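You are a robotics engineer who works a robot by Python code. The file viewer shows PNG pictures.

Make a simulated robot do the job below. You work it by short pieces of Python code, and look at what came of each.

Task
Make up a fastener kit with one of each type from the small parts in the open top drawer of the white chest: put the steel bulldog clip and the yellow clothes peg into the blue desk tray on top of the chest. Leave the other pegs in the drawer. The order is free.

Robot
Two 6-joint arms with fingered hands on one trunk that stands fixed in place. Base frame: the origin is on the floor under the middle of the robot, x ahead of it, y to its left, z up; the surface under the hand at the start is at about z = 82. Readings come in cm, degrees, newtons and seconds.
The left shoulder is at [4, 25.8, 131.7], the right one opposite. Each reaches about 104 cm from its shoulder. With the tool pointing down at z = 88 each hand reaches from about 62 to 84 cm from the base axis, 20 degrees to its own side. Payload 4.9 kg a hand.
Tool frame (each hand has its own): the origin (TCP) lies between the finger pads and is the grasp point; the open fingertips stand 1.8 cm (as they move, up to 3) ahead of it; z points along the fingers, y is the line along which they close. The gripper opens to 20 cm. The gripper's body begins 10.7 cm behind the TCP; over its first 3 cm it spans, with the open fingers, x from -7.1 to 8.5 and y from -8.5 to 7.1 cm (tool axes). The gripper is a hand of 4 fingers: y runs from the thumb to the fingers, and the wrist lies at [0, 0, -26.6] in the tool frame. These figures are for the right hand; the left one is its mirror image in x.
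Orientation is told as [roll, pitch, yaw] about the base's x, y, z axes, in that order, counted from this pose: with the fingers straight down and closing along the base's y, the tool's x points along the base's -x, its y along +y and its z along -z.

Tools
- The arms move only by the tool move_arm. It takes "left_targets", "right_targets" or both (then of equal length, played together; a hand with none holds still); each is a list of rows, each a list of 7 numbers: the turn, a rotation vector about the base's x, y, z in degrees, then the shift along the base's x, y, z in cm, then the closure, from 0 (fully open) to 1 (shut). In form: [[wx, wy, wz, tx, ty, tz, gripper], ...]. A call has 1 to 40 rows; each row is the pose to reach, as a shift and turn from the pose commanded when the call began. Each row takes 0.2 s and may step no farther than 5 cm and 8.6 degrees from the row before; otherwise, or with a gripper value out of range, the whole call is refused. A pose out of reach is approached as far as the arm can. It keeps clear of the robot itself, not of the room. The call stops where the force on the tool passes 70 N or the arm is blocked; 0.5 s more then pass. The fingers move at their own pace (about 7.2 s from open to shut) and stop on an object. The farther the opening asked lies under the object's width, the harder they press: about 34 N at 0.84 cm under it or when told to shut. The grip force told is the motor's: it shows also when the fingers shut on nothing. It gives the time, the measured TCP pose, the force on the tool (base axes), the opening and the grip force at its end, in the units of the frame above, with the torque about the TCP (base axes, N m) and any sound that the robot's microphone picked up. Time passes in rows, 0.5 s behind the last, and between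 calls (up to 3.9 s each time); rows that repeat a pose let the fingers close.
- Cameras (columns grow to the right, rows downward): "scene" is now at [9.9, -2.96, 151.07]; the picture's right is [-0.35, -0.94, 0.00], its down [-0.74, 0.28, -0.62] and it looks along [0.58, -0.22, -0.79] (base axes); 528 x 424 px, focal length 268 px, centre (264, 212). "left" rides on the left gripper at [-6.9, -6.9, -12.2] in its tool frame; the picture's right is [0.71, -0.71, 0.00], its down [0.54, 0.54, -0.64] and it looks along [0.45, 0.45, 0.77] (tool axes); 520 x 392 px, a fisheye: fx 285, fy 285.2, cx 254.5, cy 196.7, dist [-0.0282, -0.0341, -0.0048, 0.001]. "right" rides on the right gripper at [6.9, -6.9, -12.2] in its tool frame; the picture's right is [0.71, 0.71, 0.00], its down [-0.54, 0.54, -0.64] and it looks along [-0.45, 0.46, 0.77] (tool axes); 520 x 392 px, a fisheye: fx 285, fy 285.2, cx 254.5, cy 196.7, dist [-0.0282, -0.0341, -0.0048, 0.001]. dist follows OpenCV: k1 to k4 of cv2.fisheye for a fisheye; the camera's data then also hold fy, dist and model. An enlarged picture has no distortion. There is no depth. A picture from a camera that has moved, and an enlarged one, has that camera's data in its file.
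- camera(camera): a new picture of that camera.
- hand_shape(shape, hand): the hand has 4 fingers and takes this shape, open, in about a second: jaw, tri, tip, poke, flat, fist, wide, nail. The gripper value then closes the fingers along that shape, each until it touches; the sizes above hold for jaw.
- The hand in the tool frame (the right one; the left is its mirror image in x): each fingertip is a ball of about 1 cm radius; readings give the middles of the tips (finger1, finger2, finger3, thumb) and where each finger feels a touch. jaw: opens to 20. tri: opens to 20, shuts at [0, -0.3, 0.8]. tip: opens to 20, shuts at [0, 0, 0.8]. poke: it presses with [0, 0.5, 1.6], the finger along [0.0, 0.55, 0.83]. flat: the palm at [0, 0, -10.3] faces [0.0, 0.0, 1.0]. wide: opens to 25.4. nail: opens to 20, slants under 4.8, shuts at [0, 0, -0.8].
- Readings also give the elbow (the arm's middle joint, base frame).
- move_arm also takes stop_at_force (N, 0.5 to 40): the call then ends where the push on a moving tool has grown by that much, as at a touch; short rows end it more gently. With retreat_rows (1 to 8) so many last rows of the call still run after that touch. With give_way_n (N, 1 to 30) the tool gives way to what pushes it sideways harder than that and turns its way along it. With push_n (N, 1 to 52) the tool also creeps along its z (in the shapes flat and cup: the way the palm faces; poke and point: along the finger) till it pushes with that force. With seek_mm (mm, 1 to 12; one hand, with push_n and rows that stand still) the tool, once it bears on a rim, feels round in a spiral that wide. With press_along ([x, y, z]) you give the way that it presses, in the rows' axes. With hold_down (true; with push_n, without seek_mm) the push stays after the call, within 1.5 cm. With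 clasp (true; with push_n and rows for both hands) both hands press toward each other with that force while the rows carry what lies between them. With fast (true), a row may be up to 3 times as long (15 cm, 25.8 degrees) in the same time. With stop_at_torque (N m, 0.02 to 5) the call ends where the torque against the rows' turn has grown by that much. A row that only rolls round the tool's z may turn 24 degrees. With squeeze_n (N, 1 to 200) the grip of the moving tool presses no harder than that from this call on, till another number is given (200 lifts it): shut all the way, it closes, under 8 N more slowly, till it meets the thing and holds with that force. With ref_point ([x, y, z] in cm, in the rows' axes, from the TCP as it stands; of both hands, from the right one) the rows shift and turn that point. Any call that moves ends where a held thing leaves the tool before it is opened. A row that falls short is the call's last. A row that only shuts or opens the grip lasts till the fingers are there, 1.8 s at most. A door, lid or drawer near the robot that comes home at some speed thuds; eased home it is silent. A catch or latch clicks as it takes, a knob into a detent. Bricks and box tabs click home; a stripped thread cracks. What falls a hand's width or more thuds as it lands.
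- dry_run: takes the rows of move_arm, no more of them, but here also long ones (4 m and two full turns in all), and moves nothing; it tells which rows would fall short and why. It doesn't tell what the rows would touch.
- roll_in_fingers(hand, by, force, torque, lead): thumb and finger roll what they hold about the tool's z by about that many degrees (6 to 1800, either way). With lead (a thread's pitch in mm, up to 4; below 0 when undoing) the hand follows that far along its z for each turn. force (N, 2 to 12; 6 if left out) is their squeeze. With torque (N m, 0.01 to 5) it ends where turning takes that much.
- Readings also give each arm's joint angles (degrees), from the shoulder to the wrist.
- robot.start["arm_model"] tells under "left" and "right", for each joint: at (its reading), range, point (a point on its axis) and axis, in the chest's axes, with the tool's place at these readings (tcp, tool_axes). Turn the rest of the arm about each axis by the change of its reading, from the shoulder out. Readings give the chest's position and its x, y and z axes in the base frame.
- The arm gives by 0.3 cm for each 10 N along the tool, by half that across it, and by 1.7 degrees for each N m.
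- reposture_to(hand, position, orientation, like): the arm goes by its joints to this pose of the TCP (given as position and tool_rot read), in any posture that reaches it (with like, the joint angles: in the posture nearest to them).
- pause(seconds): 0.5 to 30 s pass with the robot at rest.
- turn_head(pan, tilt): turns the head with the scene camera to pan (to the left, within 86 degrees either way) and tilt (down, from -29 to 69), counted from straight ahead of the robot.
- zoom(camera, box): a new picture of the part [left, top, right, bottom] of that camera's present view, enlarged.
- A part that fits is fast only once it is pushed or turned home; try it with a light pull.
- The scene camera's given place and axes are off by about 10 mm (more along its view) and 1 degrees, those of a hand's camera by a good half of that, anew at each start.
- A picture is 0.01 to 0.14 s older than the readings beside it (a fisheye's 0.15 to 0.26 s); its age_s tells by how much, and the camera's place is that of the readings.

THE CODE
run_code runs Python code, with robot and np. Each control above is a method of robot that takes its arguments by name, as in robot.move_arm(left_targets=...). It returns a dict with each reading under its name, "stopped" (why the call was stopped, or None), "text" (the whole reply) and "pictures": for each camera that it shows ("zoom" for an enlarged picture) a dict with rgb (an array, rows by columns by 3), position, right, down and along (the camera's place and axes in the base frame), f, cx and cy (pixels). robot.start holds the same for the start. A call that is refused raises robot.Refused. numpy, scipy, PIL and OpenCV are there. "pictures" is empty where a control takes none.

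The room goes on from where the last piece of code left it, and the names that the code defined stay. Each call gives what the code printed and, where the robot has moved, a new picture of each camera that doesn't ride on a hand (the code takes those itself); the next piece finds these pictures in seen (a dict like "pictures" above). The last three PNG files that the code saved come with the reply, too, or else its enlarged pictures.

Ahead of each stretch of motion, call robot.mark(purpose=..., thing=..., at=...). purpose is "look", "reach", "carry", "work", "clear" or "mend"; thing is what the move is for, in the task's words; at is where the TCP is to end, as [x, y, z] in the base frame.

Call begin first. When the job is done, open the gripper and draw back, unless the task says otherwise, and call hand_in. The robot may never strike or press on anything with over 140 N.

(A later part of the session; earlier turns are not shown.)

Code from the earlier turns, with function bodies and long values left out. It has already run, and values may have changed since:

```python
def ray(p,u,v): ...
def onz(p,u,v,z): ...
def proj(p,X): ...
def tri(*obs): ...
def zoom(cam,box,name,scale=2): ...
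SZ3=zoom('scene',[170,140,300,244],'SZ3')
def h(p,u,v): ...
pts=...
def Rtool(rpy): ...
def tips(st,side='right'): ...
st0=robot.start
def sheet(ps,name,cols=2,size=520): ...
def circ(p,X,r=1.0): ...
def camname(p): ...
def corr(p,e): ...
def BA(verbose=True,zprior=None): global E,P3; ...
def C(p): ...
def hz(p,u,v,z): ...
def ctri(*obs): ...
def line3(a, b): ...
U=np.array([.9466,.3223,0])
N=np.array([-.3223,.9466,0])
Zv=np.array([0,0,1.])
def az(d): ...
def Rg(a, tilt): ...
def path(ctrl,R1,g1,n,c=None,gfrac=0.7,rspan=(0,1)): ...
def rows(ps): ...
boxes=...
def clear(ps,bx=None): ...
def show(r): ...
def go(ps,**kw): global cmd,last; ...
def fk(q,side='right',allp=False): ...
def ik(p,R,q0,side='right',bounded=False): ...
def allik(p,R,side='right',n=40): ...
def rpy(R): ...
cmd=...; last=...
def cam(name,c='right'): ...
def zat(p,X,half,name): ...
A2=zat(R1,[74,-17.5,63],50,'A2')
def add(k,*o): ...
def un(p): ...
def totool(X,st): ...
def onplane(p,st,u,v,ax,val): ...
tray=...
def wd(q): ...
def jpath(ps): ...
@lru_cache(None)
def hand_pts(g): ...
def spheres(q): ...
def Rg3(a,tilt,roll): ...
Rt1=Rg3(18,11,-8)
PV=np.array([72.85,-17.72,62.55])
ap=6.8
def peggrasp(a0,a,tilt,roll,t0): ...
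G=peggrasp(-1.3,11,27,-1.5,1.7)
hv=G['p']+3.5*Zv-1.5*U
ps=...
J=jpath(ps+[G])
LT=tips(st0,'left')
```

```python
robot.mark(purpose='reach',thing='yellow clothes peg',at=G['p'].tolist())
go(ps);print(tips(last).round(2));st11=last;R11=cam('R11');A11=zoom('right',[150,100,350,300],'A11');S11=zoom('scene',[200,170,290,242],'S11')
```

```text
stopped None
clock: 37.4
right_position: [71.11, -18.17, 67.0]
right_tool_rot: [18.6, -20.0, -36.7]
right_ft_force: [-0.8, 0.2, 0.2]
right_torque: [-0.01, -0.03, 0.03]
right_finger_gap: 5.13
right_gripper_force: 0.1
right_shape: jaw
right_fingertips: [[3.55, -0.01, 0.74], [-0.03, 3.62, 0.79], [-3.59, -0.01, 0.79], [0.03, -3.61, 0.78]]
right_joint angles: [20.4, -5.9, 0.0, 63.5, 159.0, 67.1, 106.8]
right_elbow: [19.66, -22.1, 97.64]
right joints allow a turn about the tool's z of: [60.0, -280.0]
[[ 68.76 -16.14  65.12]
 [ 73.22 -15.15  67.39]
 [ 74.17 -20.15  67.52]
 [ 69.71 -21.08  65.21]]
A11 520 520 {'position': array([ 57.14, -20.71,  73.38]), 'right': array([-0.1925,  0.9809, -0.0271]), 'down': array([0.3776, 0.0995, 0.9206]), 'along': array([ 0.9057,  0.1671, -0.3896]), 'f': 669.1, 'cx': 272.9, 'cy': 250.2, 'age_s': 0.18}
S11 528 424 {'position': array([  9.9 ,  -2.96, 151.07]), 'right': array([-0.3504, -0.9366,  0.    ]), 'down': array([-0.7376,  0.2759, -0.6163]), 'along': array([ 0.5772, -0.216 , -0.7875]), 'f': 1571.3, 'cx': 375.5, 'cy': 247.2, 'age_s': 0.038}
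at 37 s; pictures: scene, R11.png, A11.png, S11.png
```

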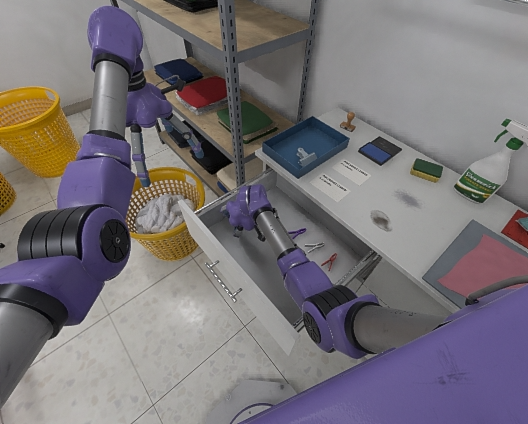

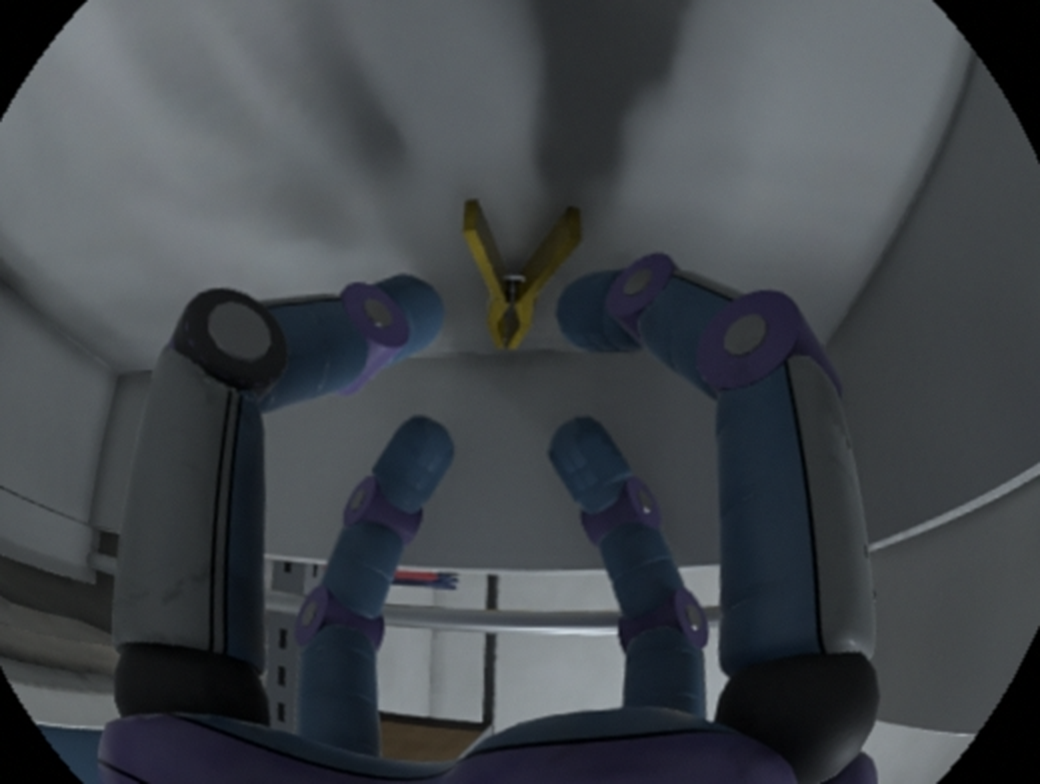

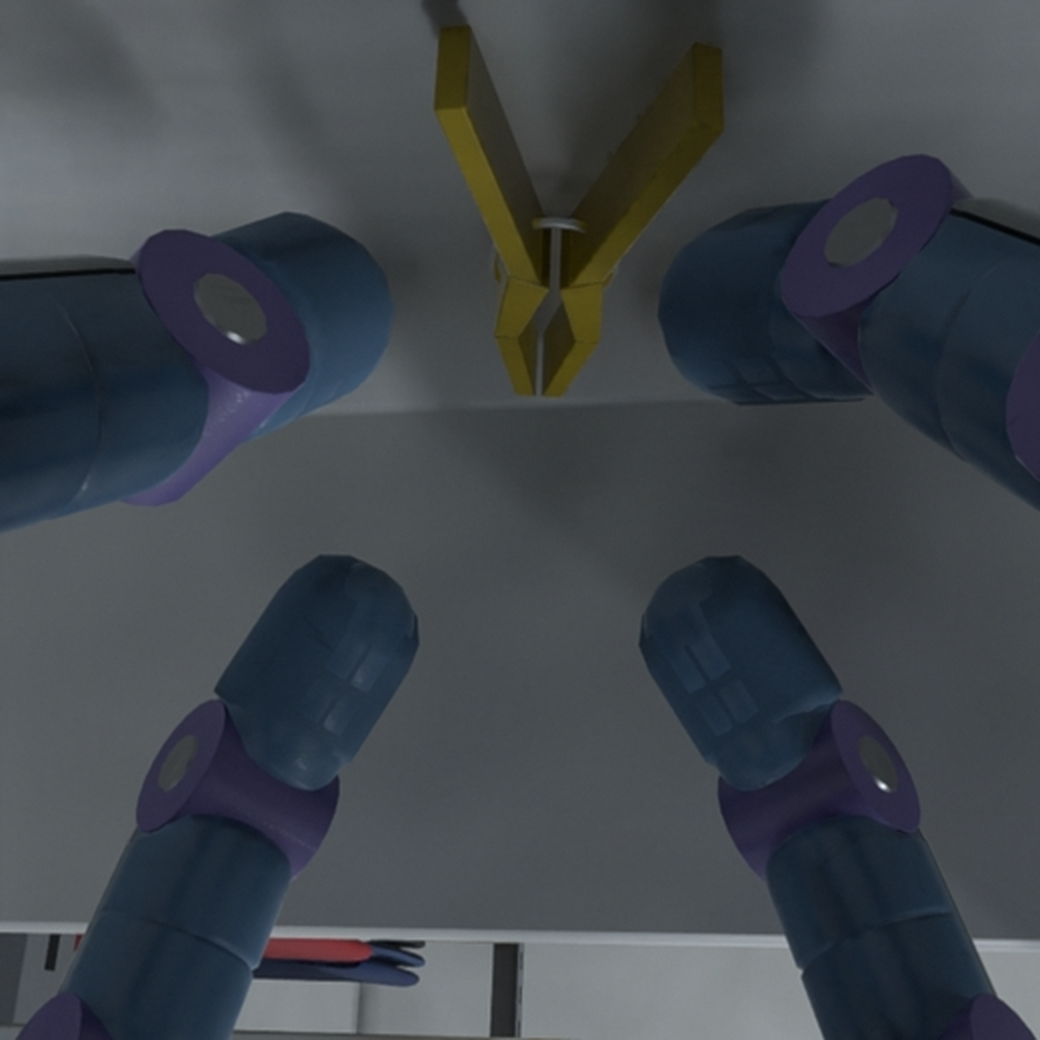

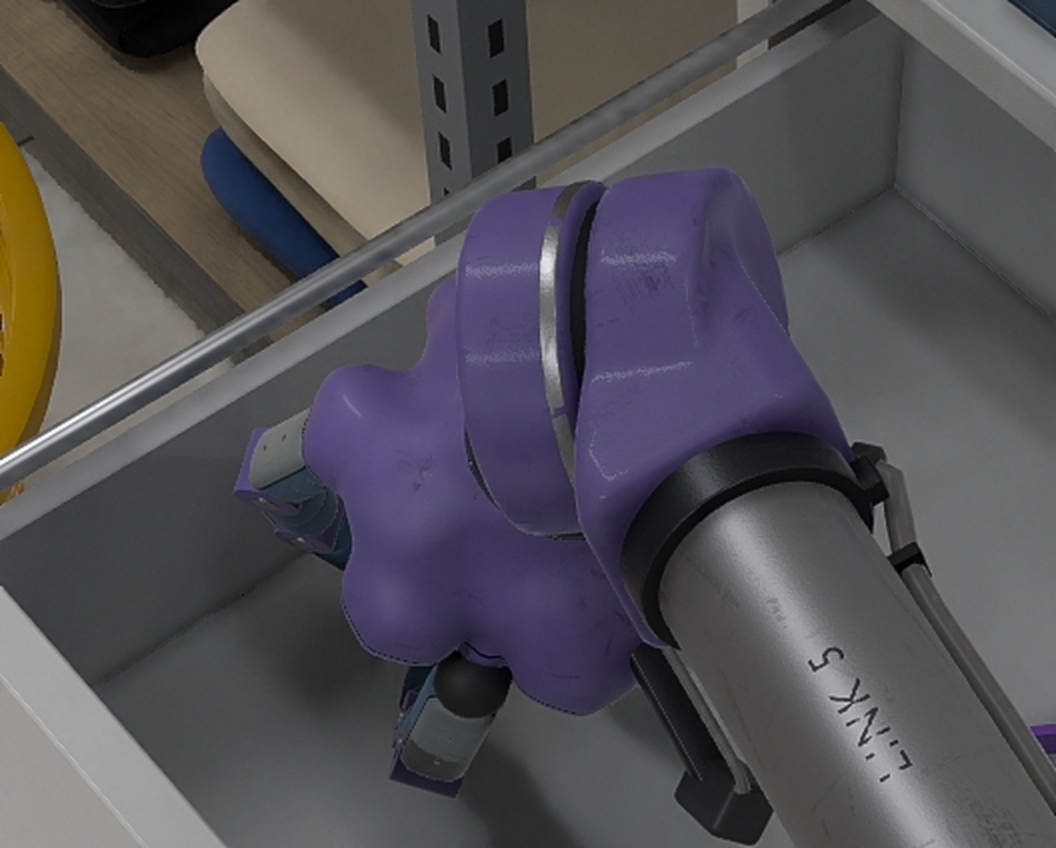

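```python
for k,uv in (('peg pivot top',(555,287)),('peg nose top',(539,395)),('peg legA top',(451,108)),('peg legB top',(709,129))):
    print(k,hz(A11,*uv,62.7),ctri(*pts[k],h(A11,*uv)))
print('leg bottom',ctri(h(A11,455,27),h(A2,331,303)),ctri(h(A11,707,45),h(A2,517,254)))
print('f1',[onplane(R11,last,u,v,1,-1.15) for u,v in[(745,334),(637,282)]],'thumb',[onplane(R11,last,u,v,0,1.2) for u,v in[(239,331),(378,314)]])
print('f2',[onplane(R11,last,u,v,0,1.15) for u,v in[(693,615),(643,498)]],'f3',[onplane(R11,last,u,v,1,-1.15) for u,v in[(310,615),(359,499)]])
print('wall top',[un(x) for x in line3((A11,300,926,1040,939),(SZ3,232,628,850,258))])
print('rail',[un(x) for x in line3((R11,400,617,610,621),(SZ3,202,595,820,238))])
print('foot',[un(x) for x in line3((A11,320,414,720,401),(SZ3,864,374,313,720))])
print('near inner',[onplane(A11,last,u,v,2,0.8) for u,v in[(391,305),(660,311)]])
```

```text
peg pivot top [ 72.41 -17.57  62.7 ] (array([ 72.99, -17.62,  62.41]), [0.08, 0.08, 0.06, 0.06, 0.16])
peg nose top [ 75.78 -17.17  62.7 ] (array([ 76.33, -17.21,  62.52]), [0.09, 0.09, 0.12, 0.02, 0.16])
peg legA top [ 68.85 -19.52  62.7 ] (array([ 69.24, -19.64,  62.52]), [0.14, 0.03, 0.08, 0.18])
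peg legB top [ 68.54 -16.46  62.7 ] (array([ 68.83, -16.5 ,  62.53]), [0.06, 0.02, 0.07, 0.13])
leg bottom (array([ 69.3 , -19.61,  61.07]), [0.1, 0.1]) (array([ 68.9 , -16.45,  61.11]), [0.1, 0.1])
f1 [array([ 7.16, -1.15, -5.  ]), array([ 5.65, -1.15, -1.43])] thumb [array([ 1.2 , -7.17, -4.86]), array([ 1.2 , -4.78, -1.79])]
f2 [array([ 1.15,  7.05, -4.82]), array([ 1.15,  5.26, -1.17])] f3 [array([-6.72, -1.15, -4.97]), array([-5.  , -1.15, -1.35])]
wall top [array([ 69.49, -45.  ,  70.98]), array([ 69.53, -32.89,  70.99])]
rail [array([ 70.09, -45.49,  73.17]), array([ 70.29, -36.67,  73.08])]
foot [array([ 69.3 , -45.54,  61.31]), array([ 69.32, -37.69,  61.35])]
near inner [array([ 0.89, -2.88,  0.8 ]), array([ 2.99, -0.64,  0.8 ])]
at 37 s; pictures: none, as the robot has not moved
```

```python
cmd['p']=np.array(last['right_position']);cmd['R']=Rtool(last['right_tool_rot'])
PV=np.array([72.85,-17.62,62.55])
G=peggrasp(-1.0,9.5,26,-0.5,1.65);G['g']=.735;G['p']=G['p']-0.06*az(99.5);print(G['p'],clear([G]),jpath([G]).round(0))
ps=path([G['p']+2.6*Zv,G['p']+2.2*Zv,G['p']+1.1*Zv],G['R'],.735,7,rspan=(0,.7))
ps+=[dict(G,p=G['p']+dz*Zv) for dz in np.arange(0.97,-0.3,-0.11)]
robot.mark(purpose='reach',thing='yellow clothes peg',at=G['p'].tolist())
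go(ps,stop_at_force=2.5);print(tips(last).round(2));R12=cam('R12');A12=zoom('right',[170,70,330,230],'A12')
```

```text
[ 73.00332689 -17.59505062  63.94735472] {'slab': (12.5, 0), 'front': (5.5, 0), 'wall': (0.4, 0), 'rail': (1.0, 0)} [[ 27.  -6.   0.  50. 161.  60. 112.   0.]]
stopped stopped in row 15 (right hand): the force on the tool changed by as much as was asked; the commanded pose now lies on the row's line, as far along as the tool got
clock: 41.1
right_position: [73.14, -17.37, 64.47]
right_tool_rot: [18.7, -18.4, -38.6]
right_ft_force: [1.1, -0.1, -0.4]
right_torque: [-0.02, -0.02, 0.01]
right_finger_gap: 5.23
right_gripper_force: 0.1
right_shape: jaw
right_fingertips: [[3.55, -0.01, 0.74], [-0.03, 3.62, 0.79], [-3.59, -0.01, 0.79], [0.03, -3.61, 0.78]]
right_touch: [-, -, -, [0.54, -3.81, 1.88]]
right_joint angles: [26.6, -5.9, 0.0, 51.1, 160.8, 60.8, 111.8]
right_elbow: [23.54, -21.71, 100.16]
right joints allow a turn about the tool's z of: [60.0, -280.0]
stopped in row 15 (right hand): the force on the tool changed by as much as was asked; the commanded pose now lies on the row's line, as far along as the tool got
[[ 70.82 -15.23  62.68]
 [ 75.36 -14.43  64.87]
 [ 76.14 -19.45  64.89]
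 [ 71.61 -20.2   62.66]]
A12 520 520 {'position': array([ 59.3 , -19.79,  71.2 ]), 'right': array([-0.1638,  0.9865, -0.0099]), 'down': array([0.4003, 0.0757, 0.9132]), 'along': array([ 0.9016,  0.1456, -0.4073]), 'f': 828.1, 'cx': 275.4, 'cy': 416.0, 'age_s': 0.199}
at 41 s; pictures: scene, R12.png, A12.png
```

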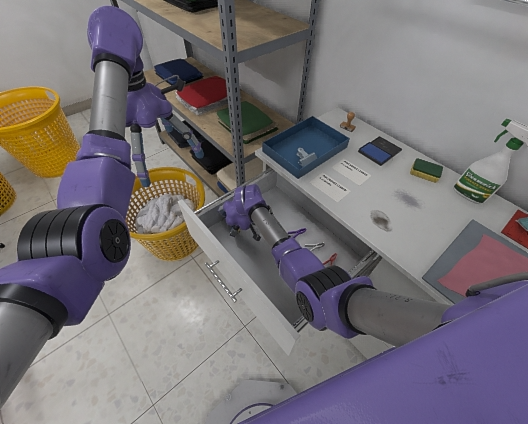

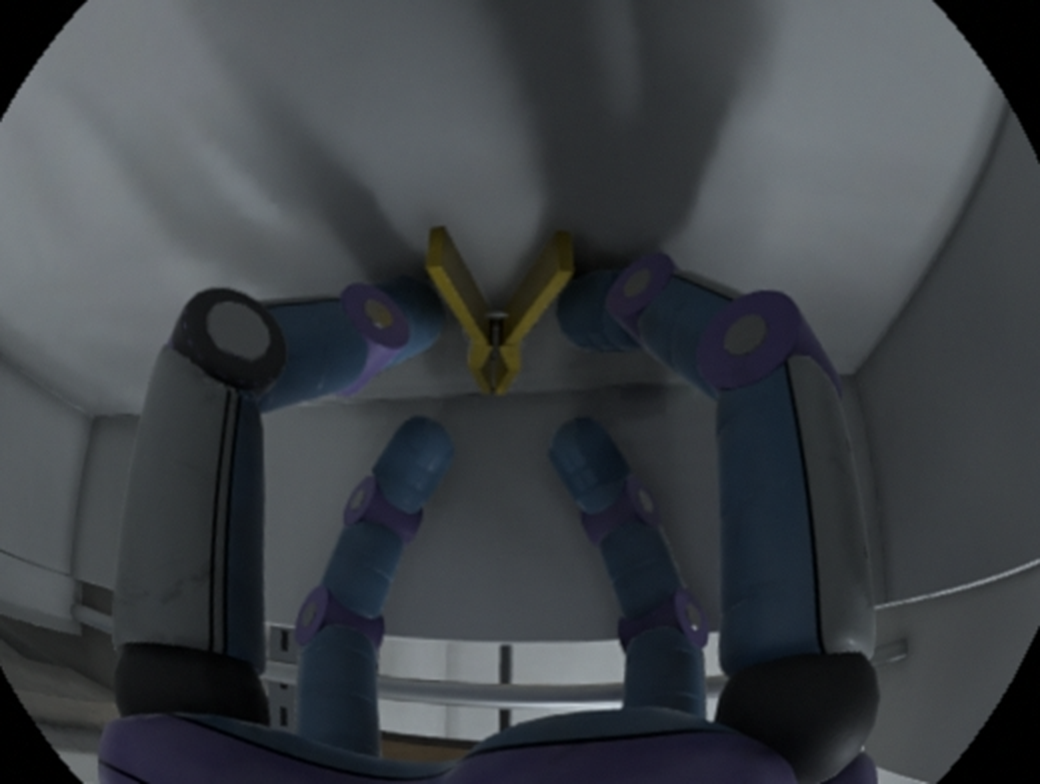

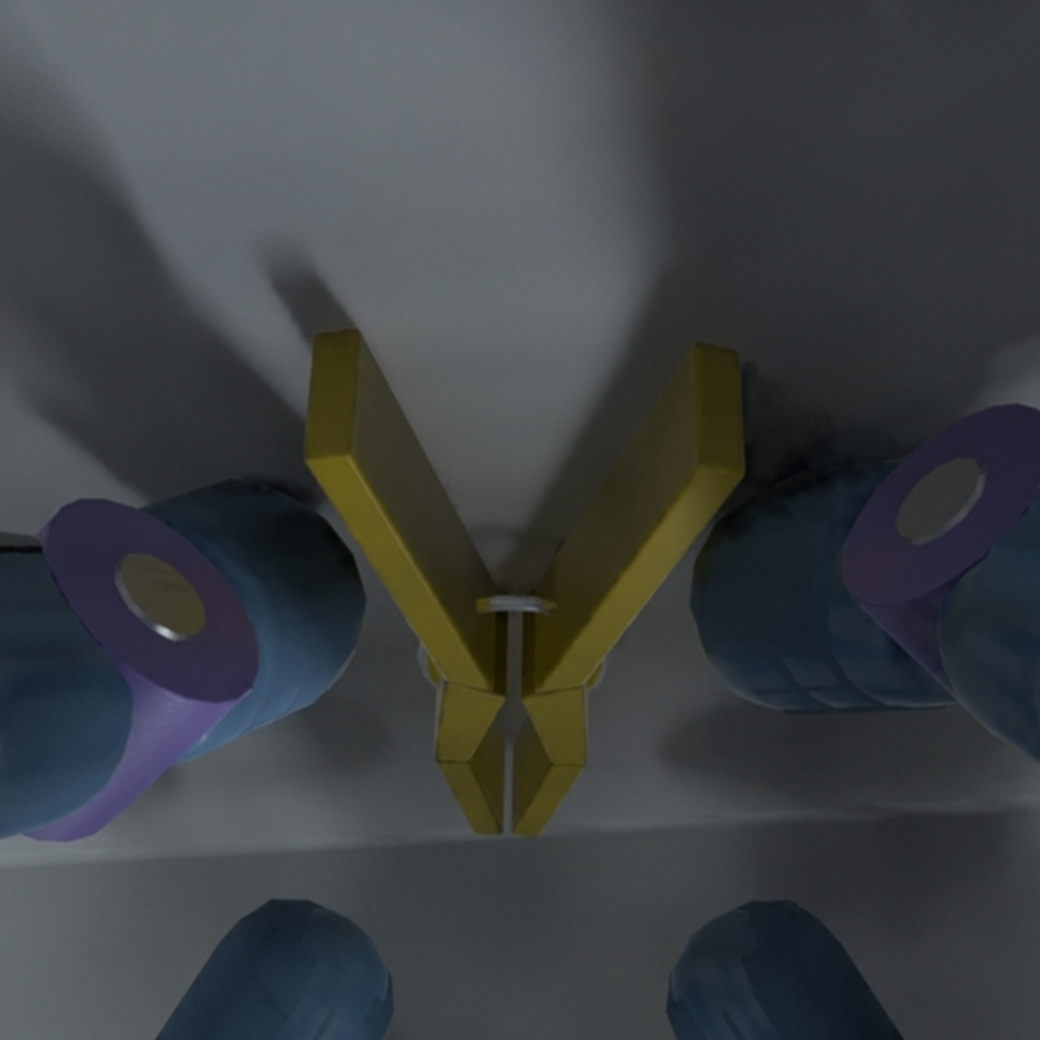

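```python
p0=cmd['p'].copy();Rp=G['R']
ps=[dict(p=p0+f*(-0.52*Zv-0.12*az(99.5)-0.1*az(9.5)),R=Rp,g=.735+.14*f) for f in np.linspace(1/7,1,7)]
ps+=[dict(ps[-1],g=g) for g in (.90,.93,.95,.95)]
go(ps,squeeze_n=6);print(tips(last).round(2));R13=cam('R13');A13=zoom('right',[170,70,330,230],'A13')
```

```text
stopped None
clock: 44.6
right_position: [72.96, -17.66, 64.03]
right_tool_rot: [18.7, -18.4, -38.6]
right_ft_force: [0.0, 0.6, 2.1]
right_mean force: [0.04, -0.09, 1.23]
right_torque: [0.01, 0.01, 0.0]
right_finger_gap: 3.69
right_gripper_force: 6.1
right_shape: jaw
right_fingertips: [[2.26, 0.26, 0.64], [0.01, 2.02, 0.39], [-1.99, -0.01, 0.4], [-0.07, -2.55, 0.53]]
right_touch: [[1.98, -0.37, 0.56], -, -, [0.57, -1.98, 0.52]]
right_joint angles: [26.7, -5.8, 0.0, 50.2, 161.3, 59.8, 112.0]
right_elbow: [23.65, -22.28, 100.16]
right joints allow a turn about the tool's z of: [60.0, -280.0]
[[ 71.69 -16.07  62.82]
 [ 74.16 -16.01  64.29]
 [ 74.6  -18.82  64.3 ]
 [ 71.94 -19.72  62.8 ]]
A13 520 520 {'position': array([ 59.17, -19.89,  70.67]), 'right': array([-0.1645,  0.9864, -0.008 ]), 'down': array([0.3998, 0.0741, 0.9137]), 'along': array([ 0.9017,  0.1471, -0.4066]), 'f': 828.1, 'cx': 275.4, 'cy': 416.0, 'age_s': 0.202}
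at 45 s; pictures: scene, R13.png, A13.png
```

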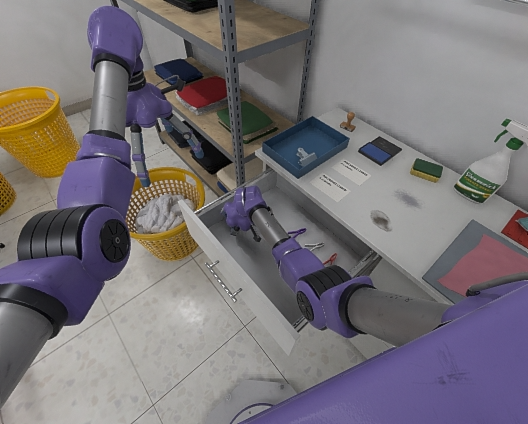

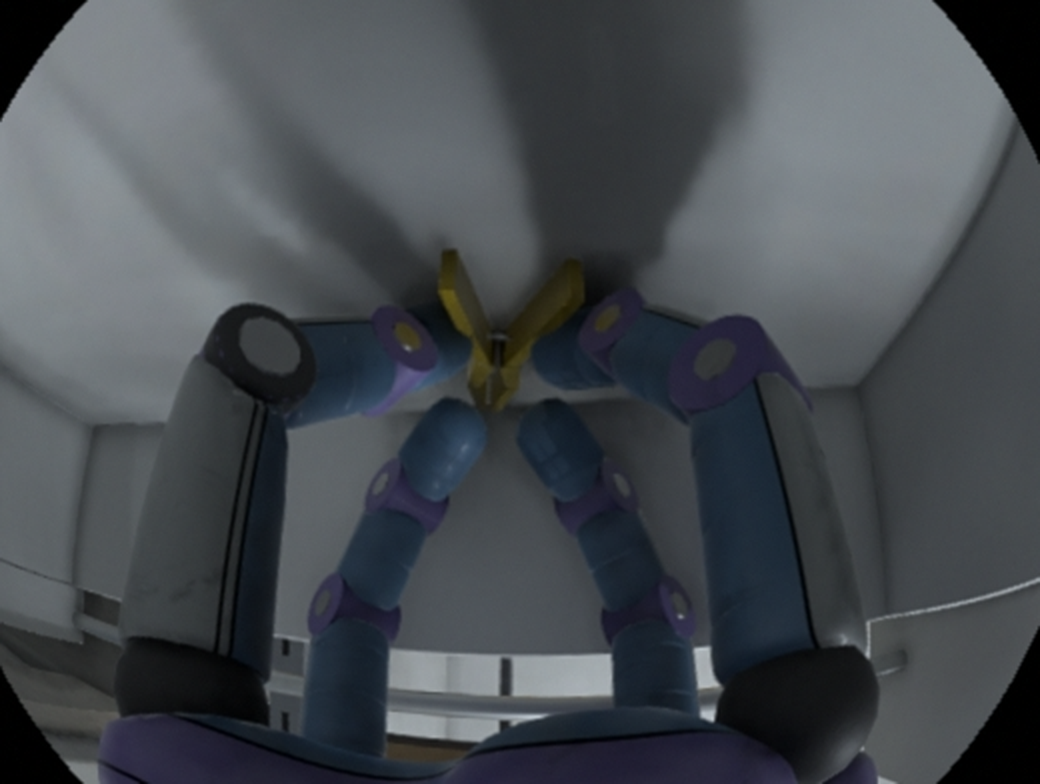

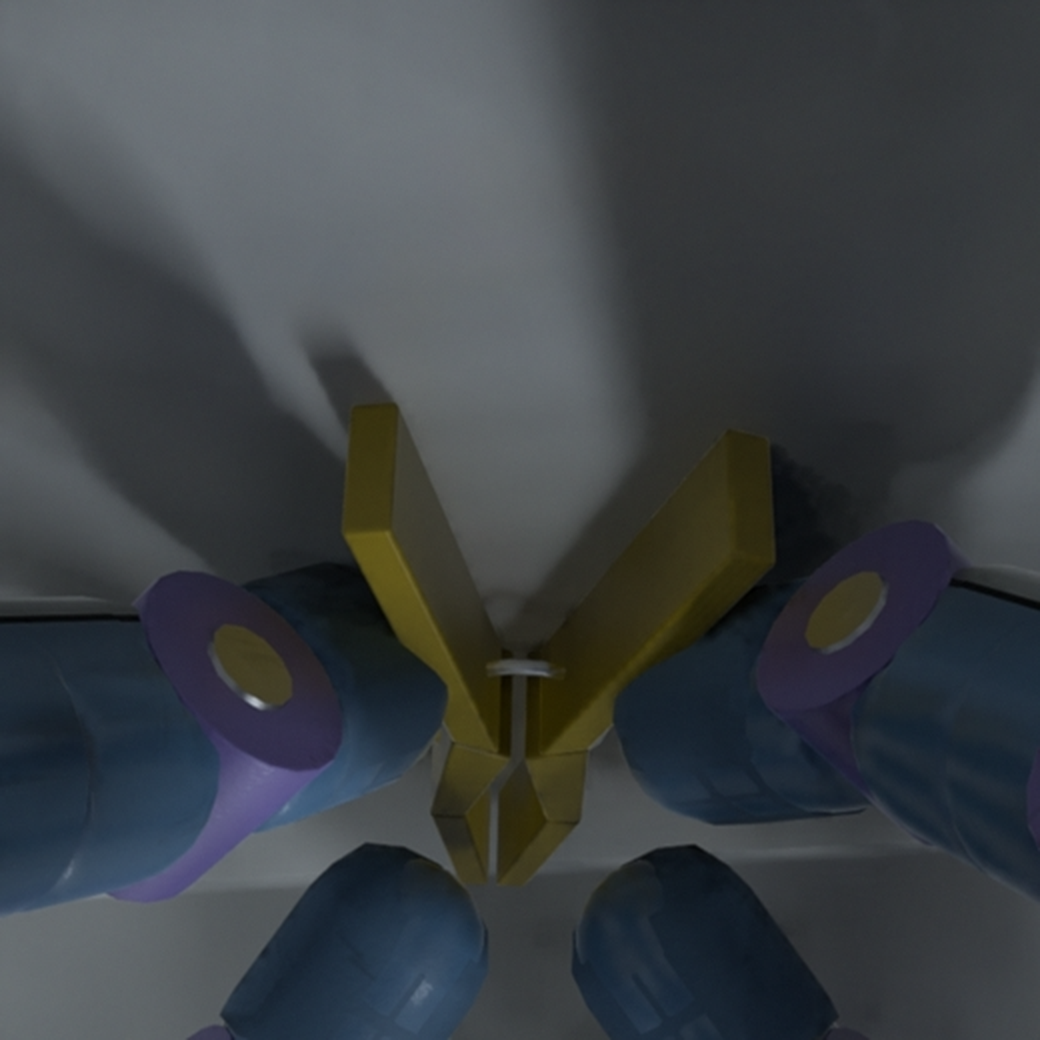

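```python
robot.mark(purpose='carry',thing='yellow clothes peg',at=[83.5,-55.5,85.0])
go(path([cmd['p']+2.5*Zv-0.8*U],Rp,.95,5));print(tips(last).round(2));R14=cam('R14');A14=zoom('right',[170,70,330,230],'A14');S14=zoom('scene',[250,105,360,193],'S14')
```

```text
stopped None
clock: 46.0
right_position: [72.36, -17.84, 66.42]
right_tool_rot: [18.7, -18.4, -38.6]
right_ft_force: [0.8, -0.4, -0.4]
right_torque: [0.04, -0.01, -0.03]
right_finger_gap: 3.67
right_gripper_force: 6.0
right_shape: jaw
right_fingertips: [[2.26, 0.26, 0.64], [0.01, 2.02, 0.39], [-1.85, 0.02, 0.39], [-0.07, -2.55, 0.53]]
right_touch: [[2.01, -0.48, 0.58], -, -, [0.54, -2.02, 0.56]]
right_joint angles: [23.5, -5.9, 0.0, 58.5, 159.3, 66.0, 109.5]
right_elbow: [21.78, -22.13, 98.87]
right joints allow a turn about the tool's z of: [60.0, -280.0]
[[ 71.09 -16.25  65.21]
 [ 73.56 -16.19  66.68]
 [ 73.91 -18.89  66.66]
 [ 71.34 -19.9   65.19]]
A14 520 520 {'position': array([ 58.33, -20.05,  73.19]), 'right': array([-0.163 ,  0.9866, -0.0087]), 'down': array([0.3991, 0.074 , 0.9139]), 'along': array([ 0.9023,  0.1455, -0.4058]), 'f': 828.1, 'cx': 275.4, 'cy': 416.0, 'age_s': 0.196}
S14 528 424 {'position': array([  9.91,  -2.96, 151.06]), 'right': array([-0.3504, -0.9366,  0.    ]), 'down': array([-0.7376,  0.2759, -0.6163]), 'along': array([ 0.5772, -0.2159, -0.7875]), 'f': 1285.6, 'cx': 67.2, 'cy': 514.4, 'age_s': 0.02}
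at 46 s; pictures: scene, R14.png, A14.png, S14.png
```

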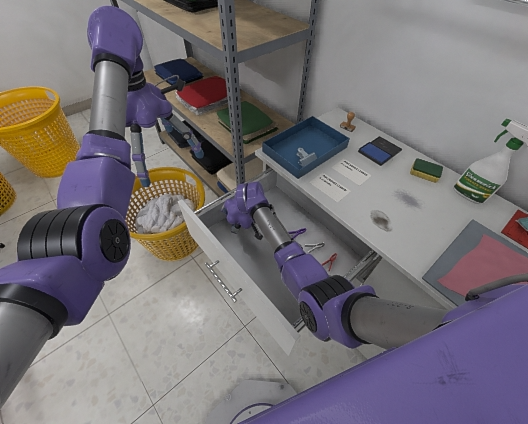

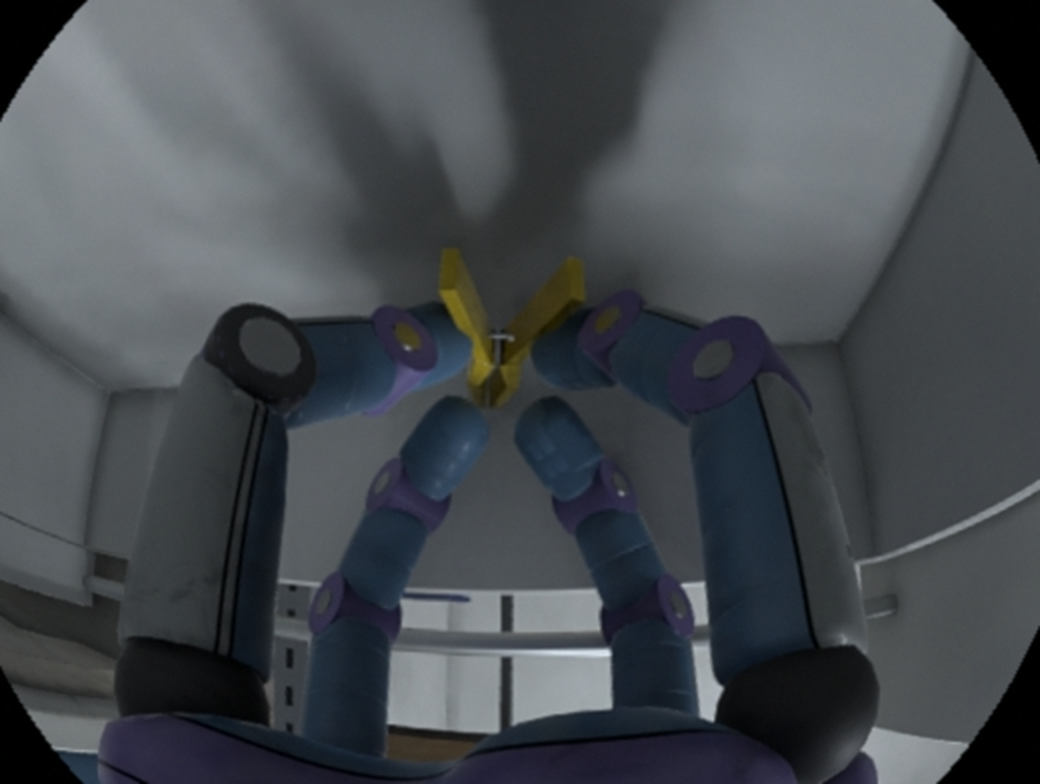

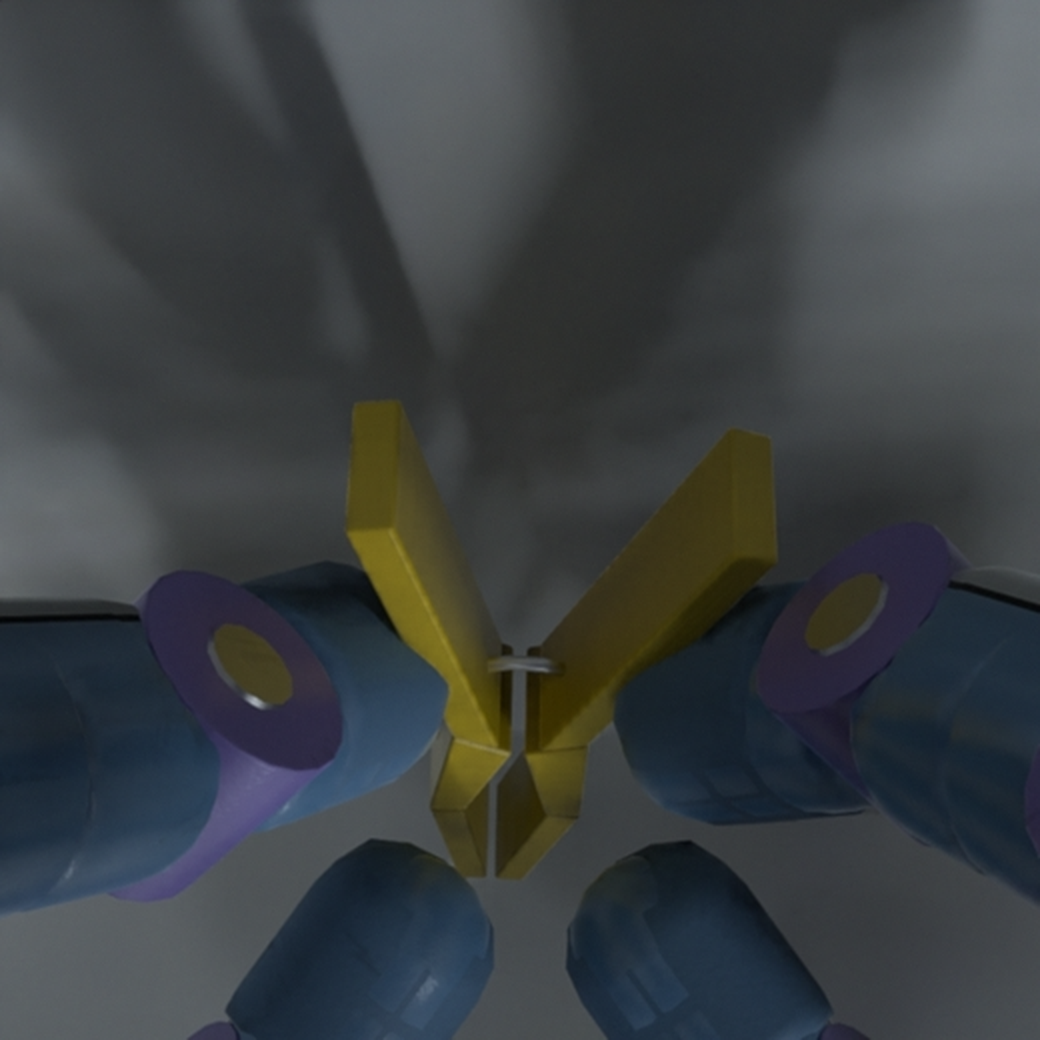

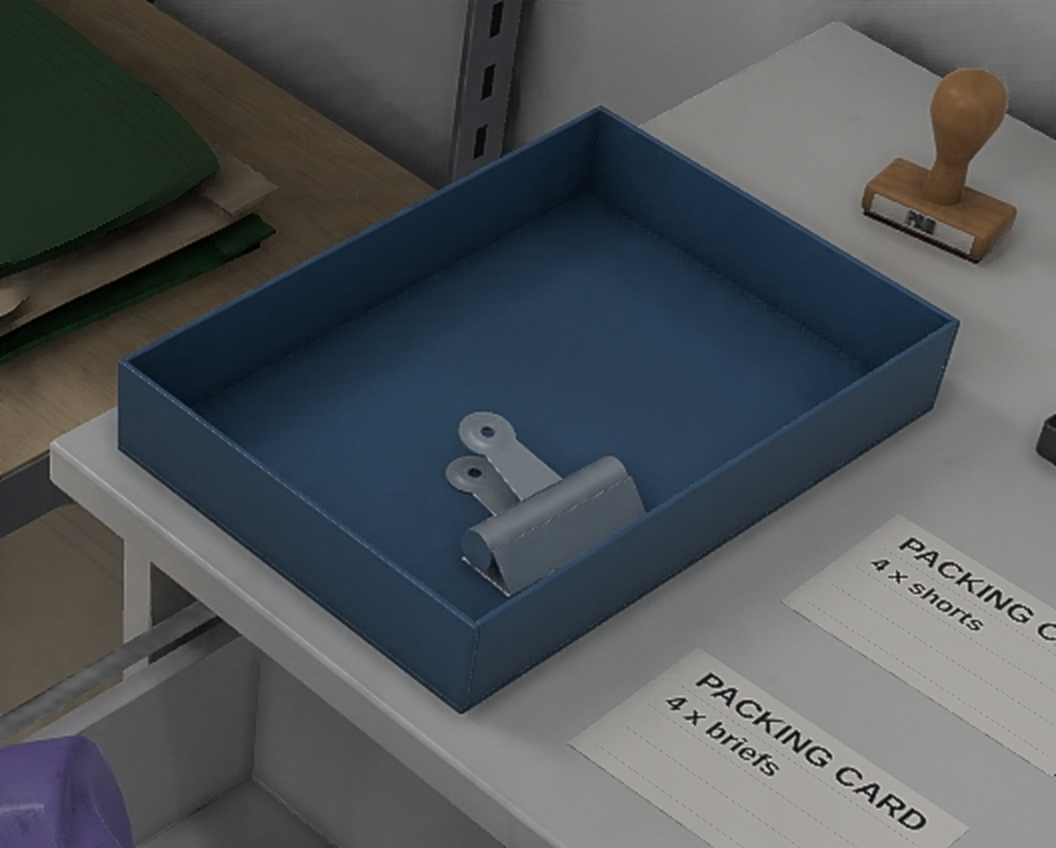

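```python
print('rim',[un(hz(S14,u,v,86.37)) for u,v in[(475,627),(119,362),(599,107),(959,323)]])
print('clip',un(hz(S14,508,595,82.45)),un(hz(S14,477,548,83.2)),un(hz(S14,628,474,83.75)),un(hz(S14,487,431,84.7)))
bx=dict(tray,clip=([55.6,-74.3,82],[59.4,-66.2,84.3]),clip2=([58,-71.8,82],[63.6,-68.8,85.2]))
mp=np.array([1.1,-1.15,.58])
for roll in (0,-3,-6):
 for a in (-45,-35,-25,-15):
  for tilt in (26,29,32):
    R=Rg3(a,tilt,roll);cand=[]
    for u in np.arange(57,68,.5):
      for n in np.arange(-84,-73,.5):
        q=dict(p=u*U+n*N+83.7*Zv-R@mp,R=R,g=.85)
        if wd(q)<76.8: cand.append((min(v[0] for v in clear([q,dict(q,p=q['p']+.4*Zv,g=.75)],bx).values()),u,n,tuple(q['p'])))
    if not cand: continue
    c,u,n,p=max(cand);j=ik(np.array(p),R,[57,17,0,33,154,110,85-a])[0]
    if j[4]<162: print(roll,a,tilt,c,u,n,j.round(0))
```

```text
rim [array([ 52.92, -60.76,  86.37]), array([ 72.64, -60.64,  86.37]), array([ 72.62, -88.28,  86.37]), array([ 52.82, -88.34,  86.37])]
clip [ 55.99 -66.29  82.45] [ 58.12 -66.62  83.2 ] [ 56.94 -73.82  83.75] [ 61.63 -70.47  84.7 ]
0 -45 26 -0.6 60.5 -76.5 [ 59.  15.   0.  25. 153.  74. 150.]
0 -45 29 -0.4 61.0 -77.5 [ 59.  15.   0.  24. 152.  70. 152.]
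0 -45 32 -0.2 63.0 -76.0 [ 58.  13.   0.  24. 148.  68. 157.]
0 -35 26 -0.5 63.5 -73.5 [ 60.  13.   0.  24. 156.  71. 142.]
0 -35 29 -0.2 64.5 -73.5 [ 58.  13.   0.  26. 155.  68. 144.]
0 -35 32 -0.0 65.0 -74.5 [ 58.  13.   0.  26. 154.  65. 146.]
0 -25 29 -0.0 65.0 -73.5 [ 57.  14.   0.  27. 162.  67. 132.]
0 -25 32 0.5 66.5 -73.5 [ 58.  13.   0.  25. 162.  62. 135.]
-3 -45 26 -0.9 59.5 -76.5 [ 58.  15.   0.  26. 149.  77. 149.]
-3 -45 29 -0.7 60.0 -77.5 [ 58.  15.   0.  26. 148.  73. 151.]
-3 -45 32 -0.4 62.5 -75.5 [ 58.  12.   0.  25. 144.  70. 157.]
-3 -35 26 -0.6 60.0 -77.5 [ 58.  16.   0.  26. 156.  73. 138.]
-3 -35 29 -0.3 64.0 -73.5 [ 59.  12.   0.  25. 151.  70. 145.]
-3 -35 32 -0.1 65.0 -73.5 [ 58.  11.   0.  26. 149.  67. 147.]
-3 -25 29 0.2 65.0 -73.5 [ 59.  13.   0.  25. 158.  66. 133.]
-3 -25 32 0.7 66.0 -74.0 [ 59.  13.   0.  24. 158.  62. 136.]
-6 -45 26 -1.0 57.5 -76.5 [ 54.  15.   0.  34. 145.  83. 146.]
-6 -45 29 -1.0 59.5 -77.0 [ 58.  14.   0.  26. 144.  75. 151.]
-6 -45 32 -0.8 62.0 -75.0 [ 59.  11.   0.  24. 140.  72. 156.]
-6 -35 26 -0.8 59.5 -77.5 [ 58.  16.   0.  26. 152.  74. 138.]
-6 -35 29 -0.4 63.5 -73.5 [ 59.  11.   0.  24. 147.  71. 145.]
-6 -35 32 -0.1 64.5 -73.5 [ 58.  10.   0.  25. 145.  68. 148.]
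-6 -25 26 -0.5 60.0 -78.0 [ 57.  17.   0.  27. 158.  72. 127.]
-6 -25 29 -0.1 64.5 -73.5 [ 58.  12.   0.  26. 154.  68. 133.]
-6 -25 32 0.5 65.5 -73.5 [ 57.  12.   0.  28. 153.  65. 136.]
-6 -15 29 0.2 65.5 -73.5 [ 59.  13.   0.  24. 161.  65. 122.]
-6 -15 32 0.5 66.0 -73.5 [ 55.  13.   0.  30. 162.  64. 123.]
at 46 s; pictures: none, as the robot has not moved
```

```python
tray=dict(tnear=([52.9,-88.6,82],[53.5,-60.8,86.45]),tfront=([53.0,-61.2,82],[72.8,-60.7,86.45]),tfar=([72.3,-88.6,82],[72.8,-60.8,86.45]),tback=([53.0,-88.6,82],[72.8,-88.0,86.45]))
bx=dict(tray,clip=([55.4,-74.1,82],[59.1,-66.2,84.2]),clip2=([58,-71.7,82],[63.2,-69.2,85.1]))
pegpts=np.array([Rp.T@(x*az(5)+y*az(95)-.55*Zv)+mp for x,y in[(-2.6,1.6),(-2.6,-1.6),(4.3,0),(2.6,.5),(2.6,-.5)]])
_sp=spheres
def spheres_peg(q):
    X,r=_sp(q);return np.r_[X,q['p']+pegpts@q['R'].T],np.r_[r,[.5]*5]
spheres=spheres_peg
for roll in (-2,-6,-10):
 for a in (-30,-25,-20,-15,-8):
  for tilt in (31,34,37):
    R=Rg3(a,tilt,roll);cand=[]
    for u in np.arange(60,69,.5):
      for n in np.arange(-83,-70,.5):
        q=dict(p=u*U+n*N+(83.7+2.7*np.sin(np.radians(tilt-26)))*Zv-R@mp,R=R,g=.85)
        if 75<wd(q)<76.8: cand.append((min(v[0] for v in clear([q,dict(q,p=q['p']+.3*Zv,g=.76)],bx).values()),u,n,tuple(q['p'])))
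    c,u,n,p=max(cand);j=ik(np.array(p),R,[57,17,0,33,154,110,85-a])[0]
    if j[4]<162 and c>.5: print(roll,a,tilt,c,u,n,j.round(0))
```

```text
-2 -30 34 1.0 65.5 -75.5 [ 58.  13.   0.  25. 156.  61. 142.]
-2 -30 37 1.1 66.0 -76.5 [ 57.  13.   0.  25. 156.  57. 144.]
-2 -25 31 0.9 65.5 -74.5 [ 59.  13.   0.  24. 160.  63. 134.]
-2 -25 34 1.0 66.0 -74.0 [ 54.  13.   0.  32. 159.  64. 135.]
-2 -25 37 0.8 66.0 -74.0 [ 50.  13.   0.  38. 158.  63. 137.]
-6 -30 34 1.0 65.5 -74.5 [ 58.  11.   0.  25. 149.  63. 143.]
-6 -30 37 1.1 65.5 -75.5 [ 55.  12.   0.  29. 149.  62. 144.]
-6 -25 31 0.6 65.0 -74.0 [ 57.  12.   0.  27. 154.  66. 135.]
-6 -25 34 1.1 65.5 -75.0 [ 56.  12.   0.  28. 154.  63. 136.]
-6 -25 37 0.9 66.0 -74.5 [ 52.  12.   0.  34. 153.  62. 138.]
-6 -20 31 0.9 65.5 -74.0 [ 57.  13.   0.  27. 158.  65. 129.]
-6 -20 34 0.9 66.0 -74.0 [ 54.  13.   0.  32. 158.  63. 130.]
-6 -20 37 0.6 66.5 -73.5 [ 51.  12.   0.  37. 157.  62. 131.]
-6 -15 31 0.7 66.0 -73.5 [ 57.  13.   0.  28. 161.  64. 122.]
-6 -15 34 0.9 66.0 -73.5 [ 52.  13.   0.  36. 162.  64. 123.]
-10 -30 34 0.8 65.0 -74.0 [ 57.  10.   0.  26. 144.  66. 144.]
-10 -30 37 0.9 65.5 -75.5 [ 58.  10.   0.  24. 144.  61. 146.]
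-10 -25 34 1.1 65.5 -74.0 [ 56.  11.   0.  28. 148.  65. 137.]
-10 -25 37 0.8 66.0 -74.5 [ 54.  11.   0.  31. 148.  62. 139.]
-10 -20 31 0.8 65.5 -73.5 [ 58.  11.   0.  26. 152.  65. 130.]
-10 -20 34 0.9 65.5 -74.0 [ 53.  12.   0.  33. 152.  65. 130.]
-10 -20 37 0.6 66.0 -73.5 [ 50.  11.   0.  38. 152.  64. 132.]
-10 -15 31 0.6 65.5 -73.0 [ 54.  12.   0.  32. 155.  67. 123.]
-10 -15 34 0.8 66.0 -73.5 [ 52.  12.   0.  35. 156.  64. 124.]
-10 -8 31 0.6 66.0 -73.0 [ 54.  13.   0.  33. 161.  65. 114.]
at 46 s; pictures: none, as the robot has not moved
```

```python
cmd['p']=np.array(last['right_position']);cmd['R']=Rtool(last['right_tool_rot'])
Rt2=Rg3(-26,32,-2.5);pt2=65.4*U-74.7*N+84.0*Zv-Rt2@mp;Q=dict(p=pt2,R=Rt2,g=.95)
print(pt2,wd(Q),clear([dict(Q,g=.85),dict(Q,p=pt2+.3*Zv,g=.76)],bx))
hv=pt2+3*Zv
ps=path([cmd['p']+12*Zv-3*U,cmd['p']+27*Zv-4*U-3*N,np.array([75,-31,99.]),hv+9*Zv+3*N-1*U,hv],Rt2,.95,26,rspan=(.1,.92))
pg_=[dict(k,g=.85) for k in ps];cl={**clear(pg_),**clear(pg_,bx)};print(cl,jpath(ps+[Q])[:,4].max())
d=robot.dry_run(right_targets=rows(ps+[dict(Q,p=pt2-.5*Zv)]))['text'];print(d)
if 'fall short' not in d and min(v[0] for v in cl.values())>1.5:
    robot.mark(purpose='carry',thing='yellow clothes peg',at=pt2.tolist())
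    go(ps);print(tips(last).round(2));R15=cam('R15');S15=zoom('scene',[250,95,360,183],'S15')
```

```text
[ 86.96089882 -50.00524749  85.33215151] 76.57127659788114 {'tnear': (1.9, 0), 'tfront': (2.4, 0), 'tfar': (1.5, 1), 'tback': (7.8, 1), 'clip': (0.8, 1), 'clip2': (1.2, 0)}
{'slab': (3.5, 25), 'front': (5.6, 0), 'wall': (1.9, 0), 'rail': (1.8, 0), 'tnear': (4.5, 25), 'tfront': (5.1, 25), 'tfar': (3.1, 25), 'tback': (9.3, 25), 'clip': (3.4, 25), 'clip2': (1.5, 25)} 158.83884396949048
every row is in reach
right fingertips at the last pose, as now bent (base frame): [[86.8, -48.0, 83.6], [88.7, -49.3, 85.3], [87.5, -51.8, 85.3], [85.0, -51.1, 83.5]]
at 46 s; pictures: scene
```

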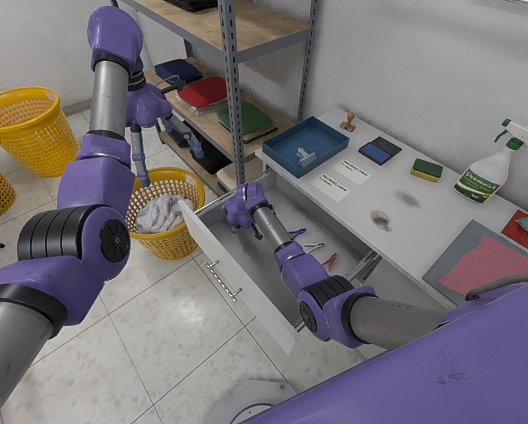

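```python
robot.mark(purpose='carry',thing='yellow clothes peg',at=pt2.tolist())
go(ps);print(tips(last).round(2));R15=cam('R15');S15=zoom('scene',[250,95,360,183],'S15')
```

```text
stopped None
clock: 51.7
right_position: [86.86, -49.81, 88.46]
right_tool_rot: [22.3, -23.7, -75.0]
right_ft_force: [0.2, -0.2, 0.0]
right_torque: [0.01, 0.02, 0.0]
right_finger_gap: 3.67
right_gripper_force: 5.9
right_shape: jaw
right_fingertips: [[2.26, 0.26, 0.64], [0.01, 2.02, 0.39], [-1.85, 0.02, 0.39], [-0.07, -2.55, 0.53]]
right_touch: [[1.95, -0.52, 0.67], -, -, [0.6, -2.01, 0.54]]
right_joint angles: [55.0, 13.8, 0.0, 35.1, 157.2, 71.3, 132.1]
right_elbow: [35.62, -34.47, 113.58]
right joints allow a turn about the tool's z of: [40.0, -300.0]
[[ 86.84 -47.88  87.1 ]
 [ 88.76 -49.12  88.83]
 [ 87.5  -51.54  88.88]
 [ 84.94 -51.    87.15]]
S15 528 424 {'position': array([  9.89,  -2.96, 151.07]), 'right': array([-0.3504, -0.9366,  0.    ]), 'down': array([-0.7375,  0.2759, -0.6164]), 'along': array([ 0.5773, -0.2159, -0.7874]), 'f': 1285.6, 'cx': 67.2, 'cy': 562.4, 'age_s': 0.048}
at 52 s; pictures: scene, R15.png, S15.png
```

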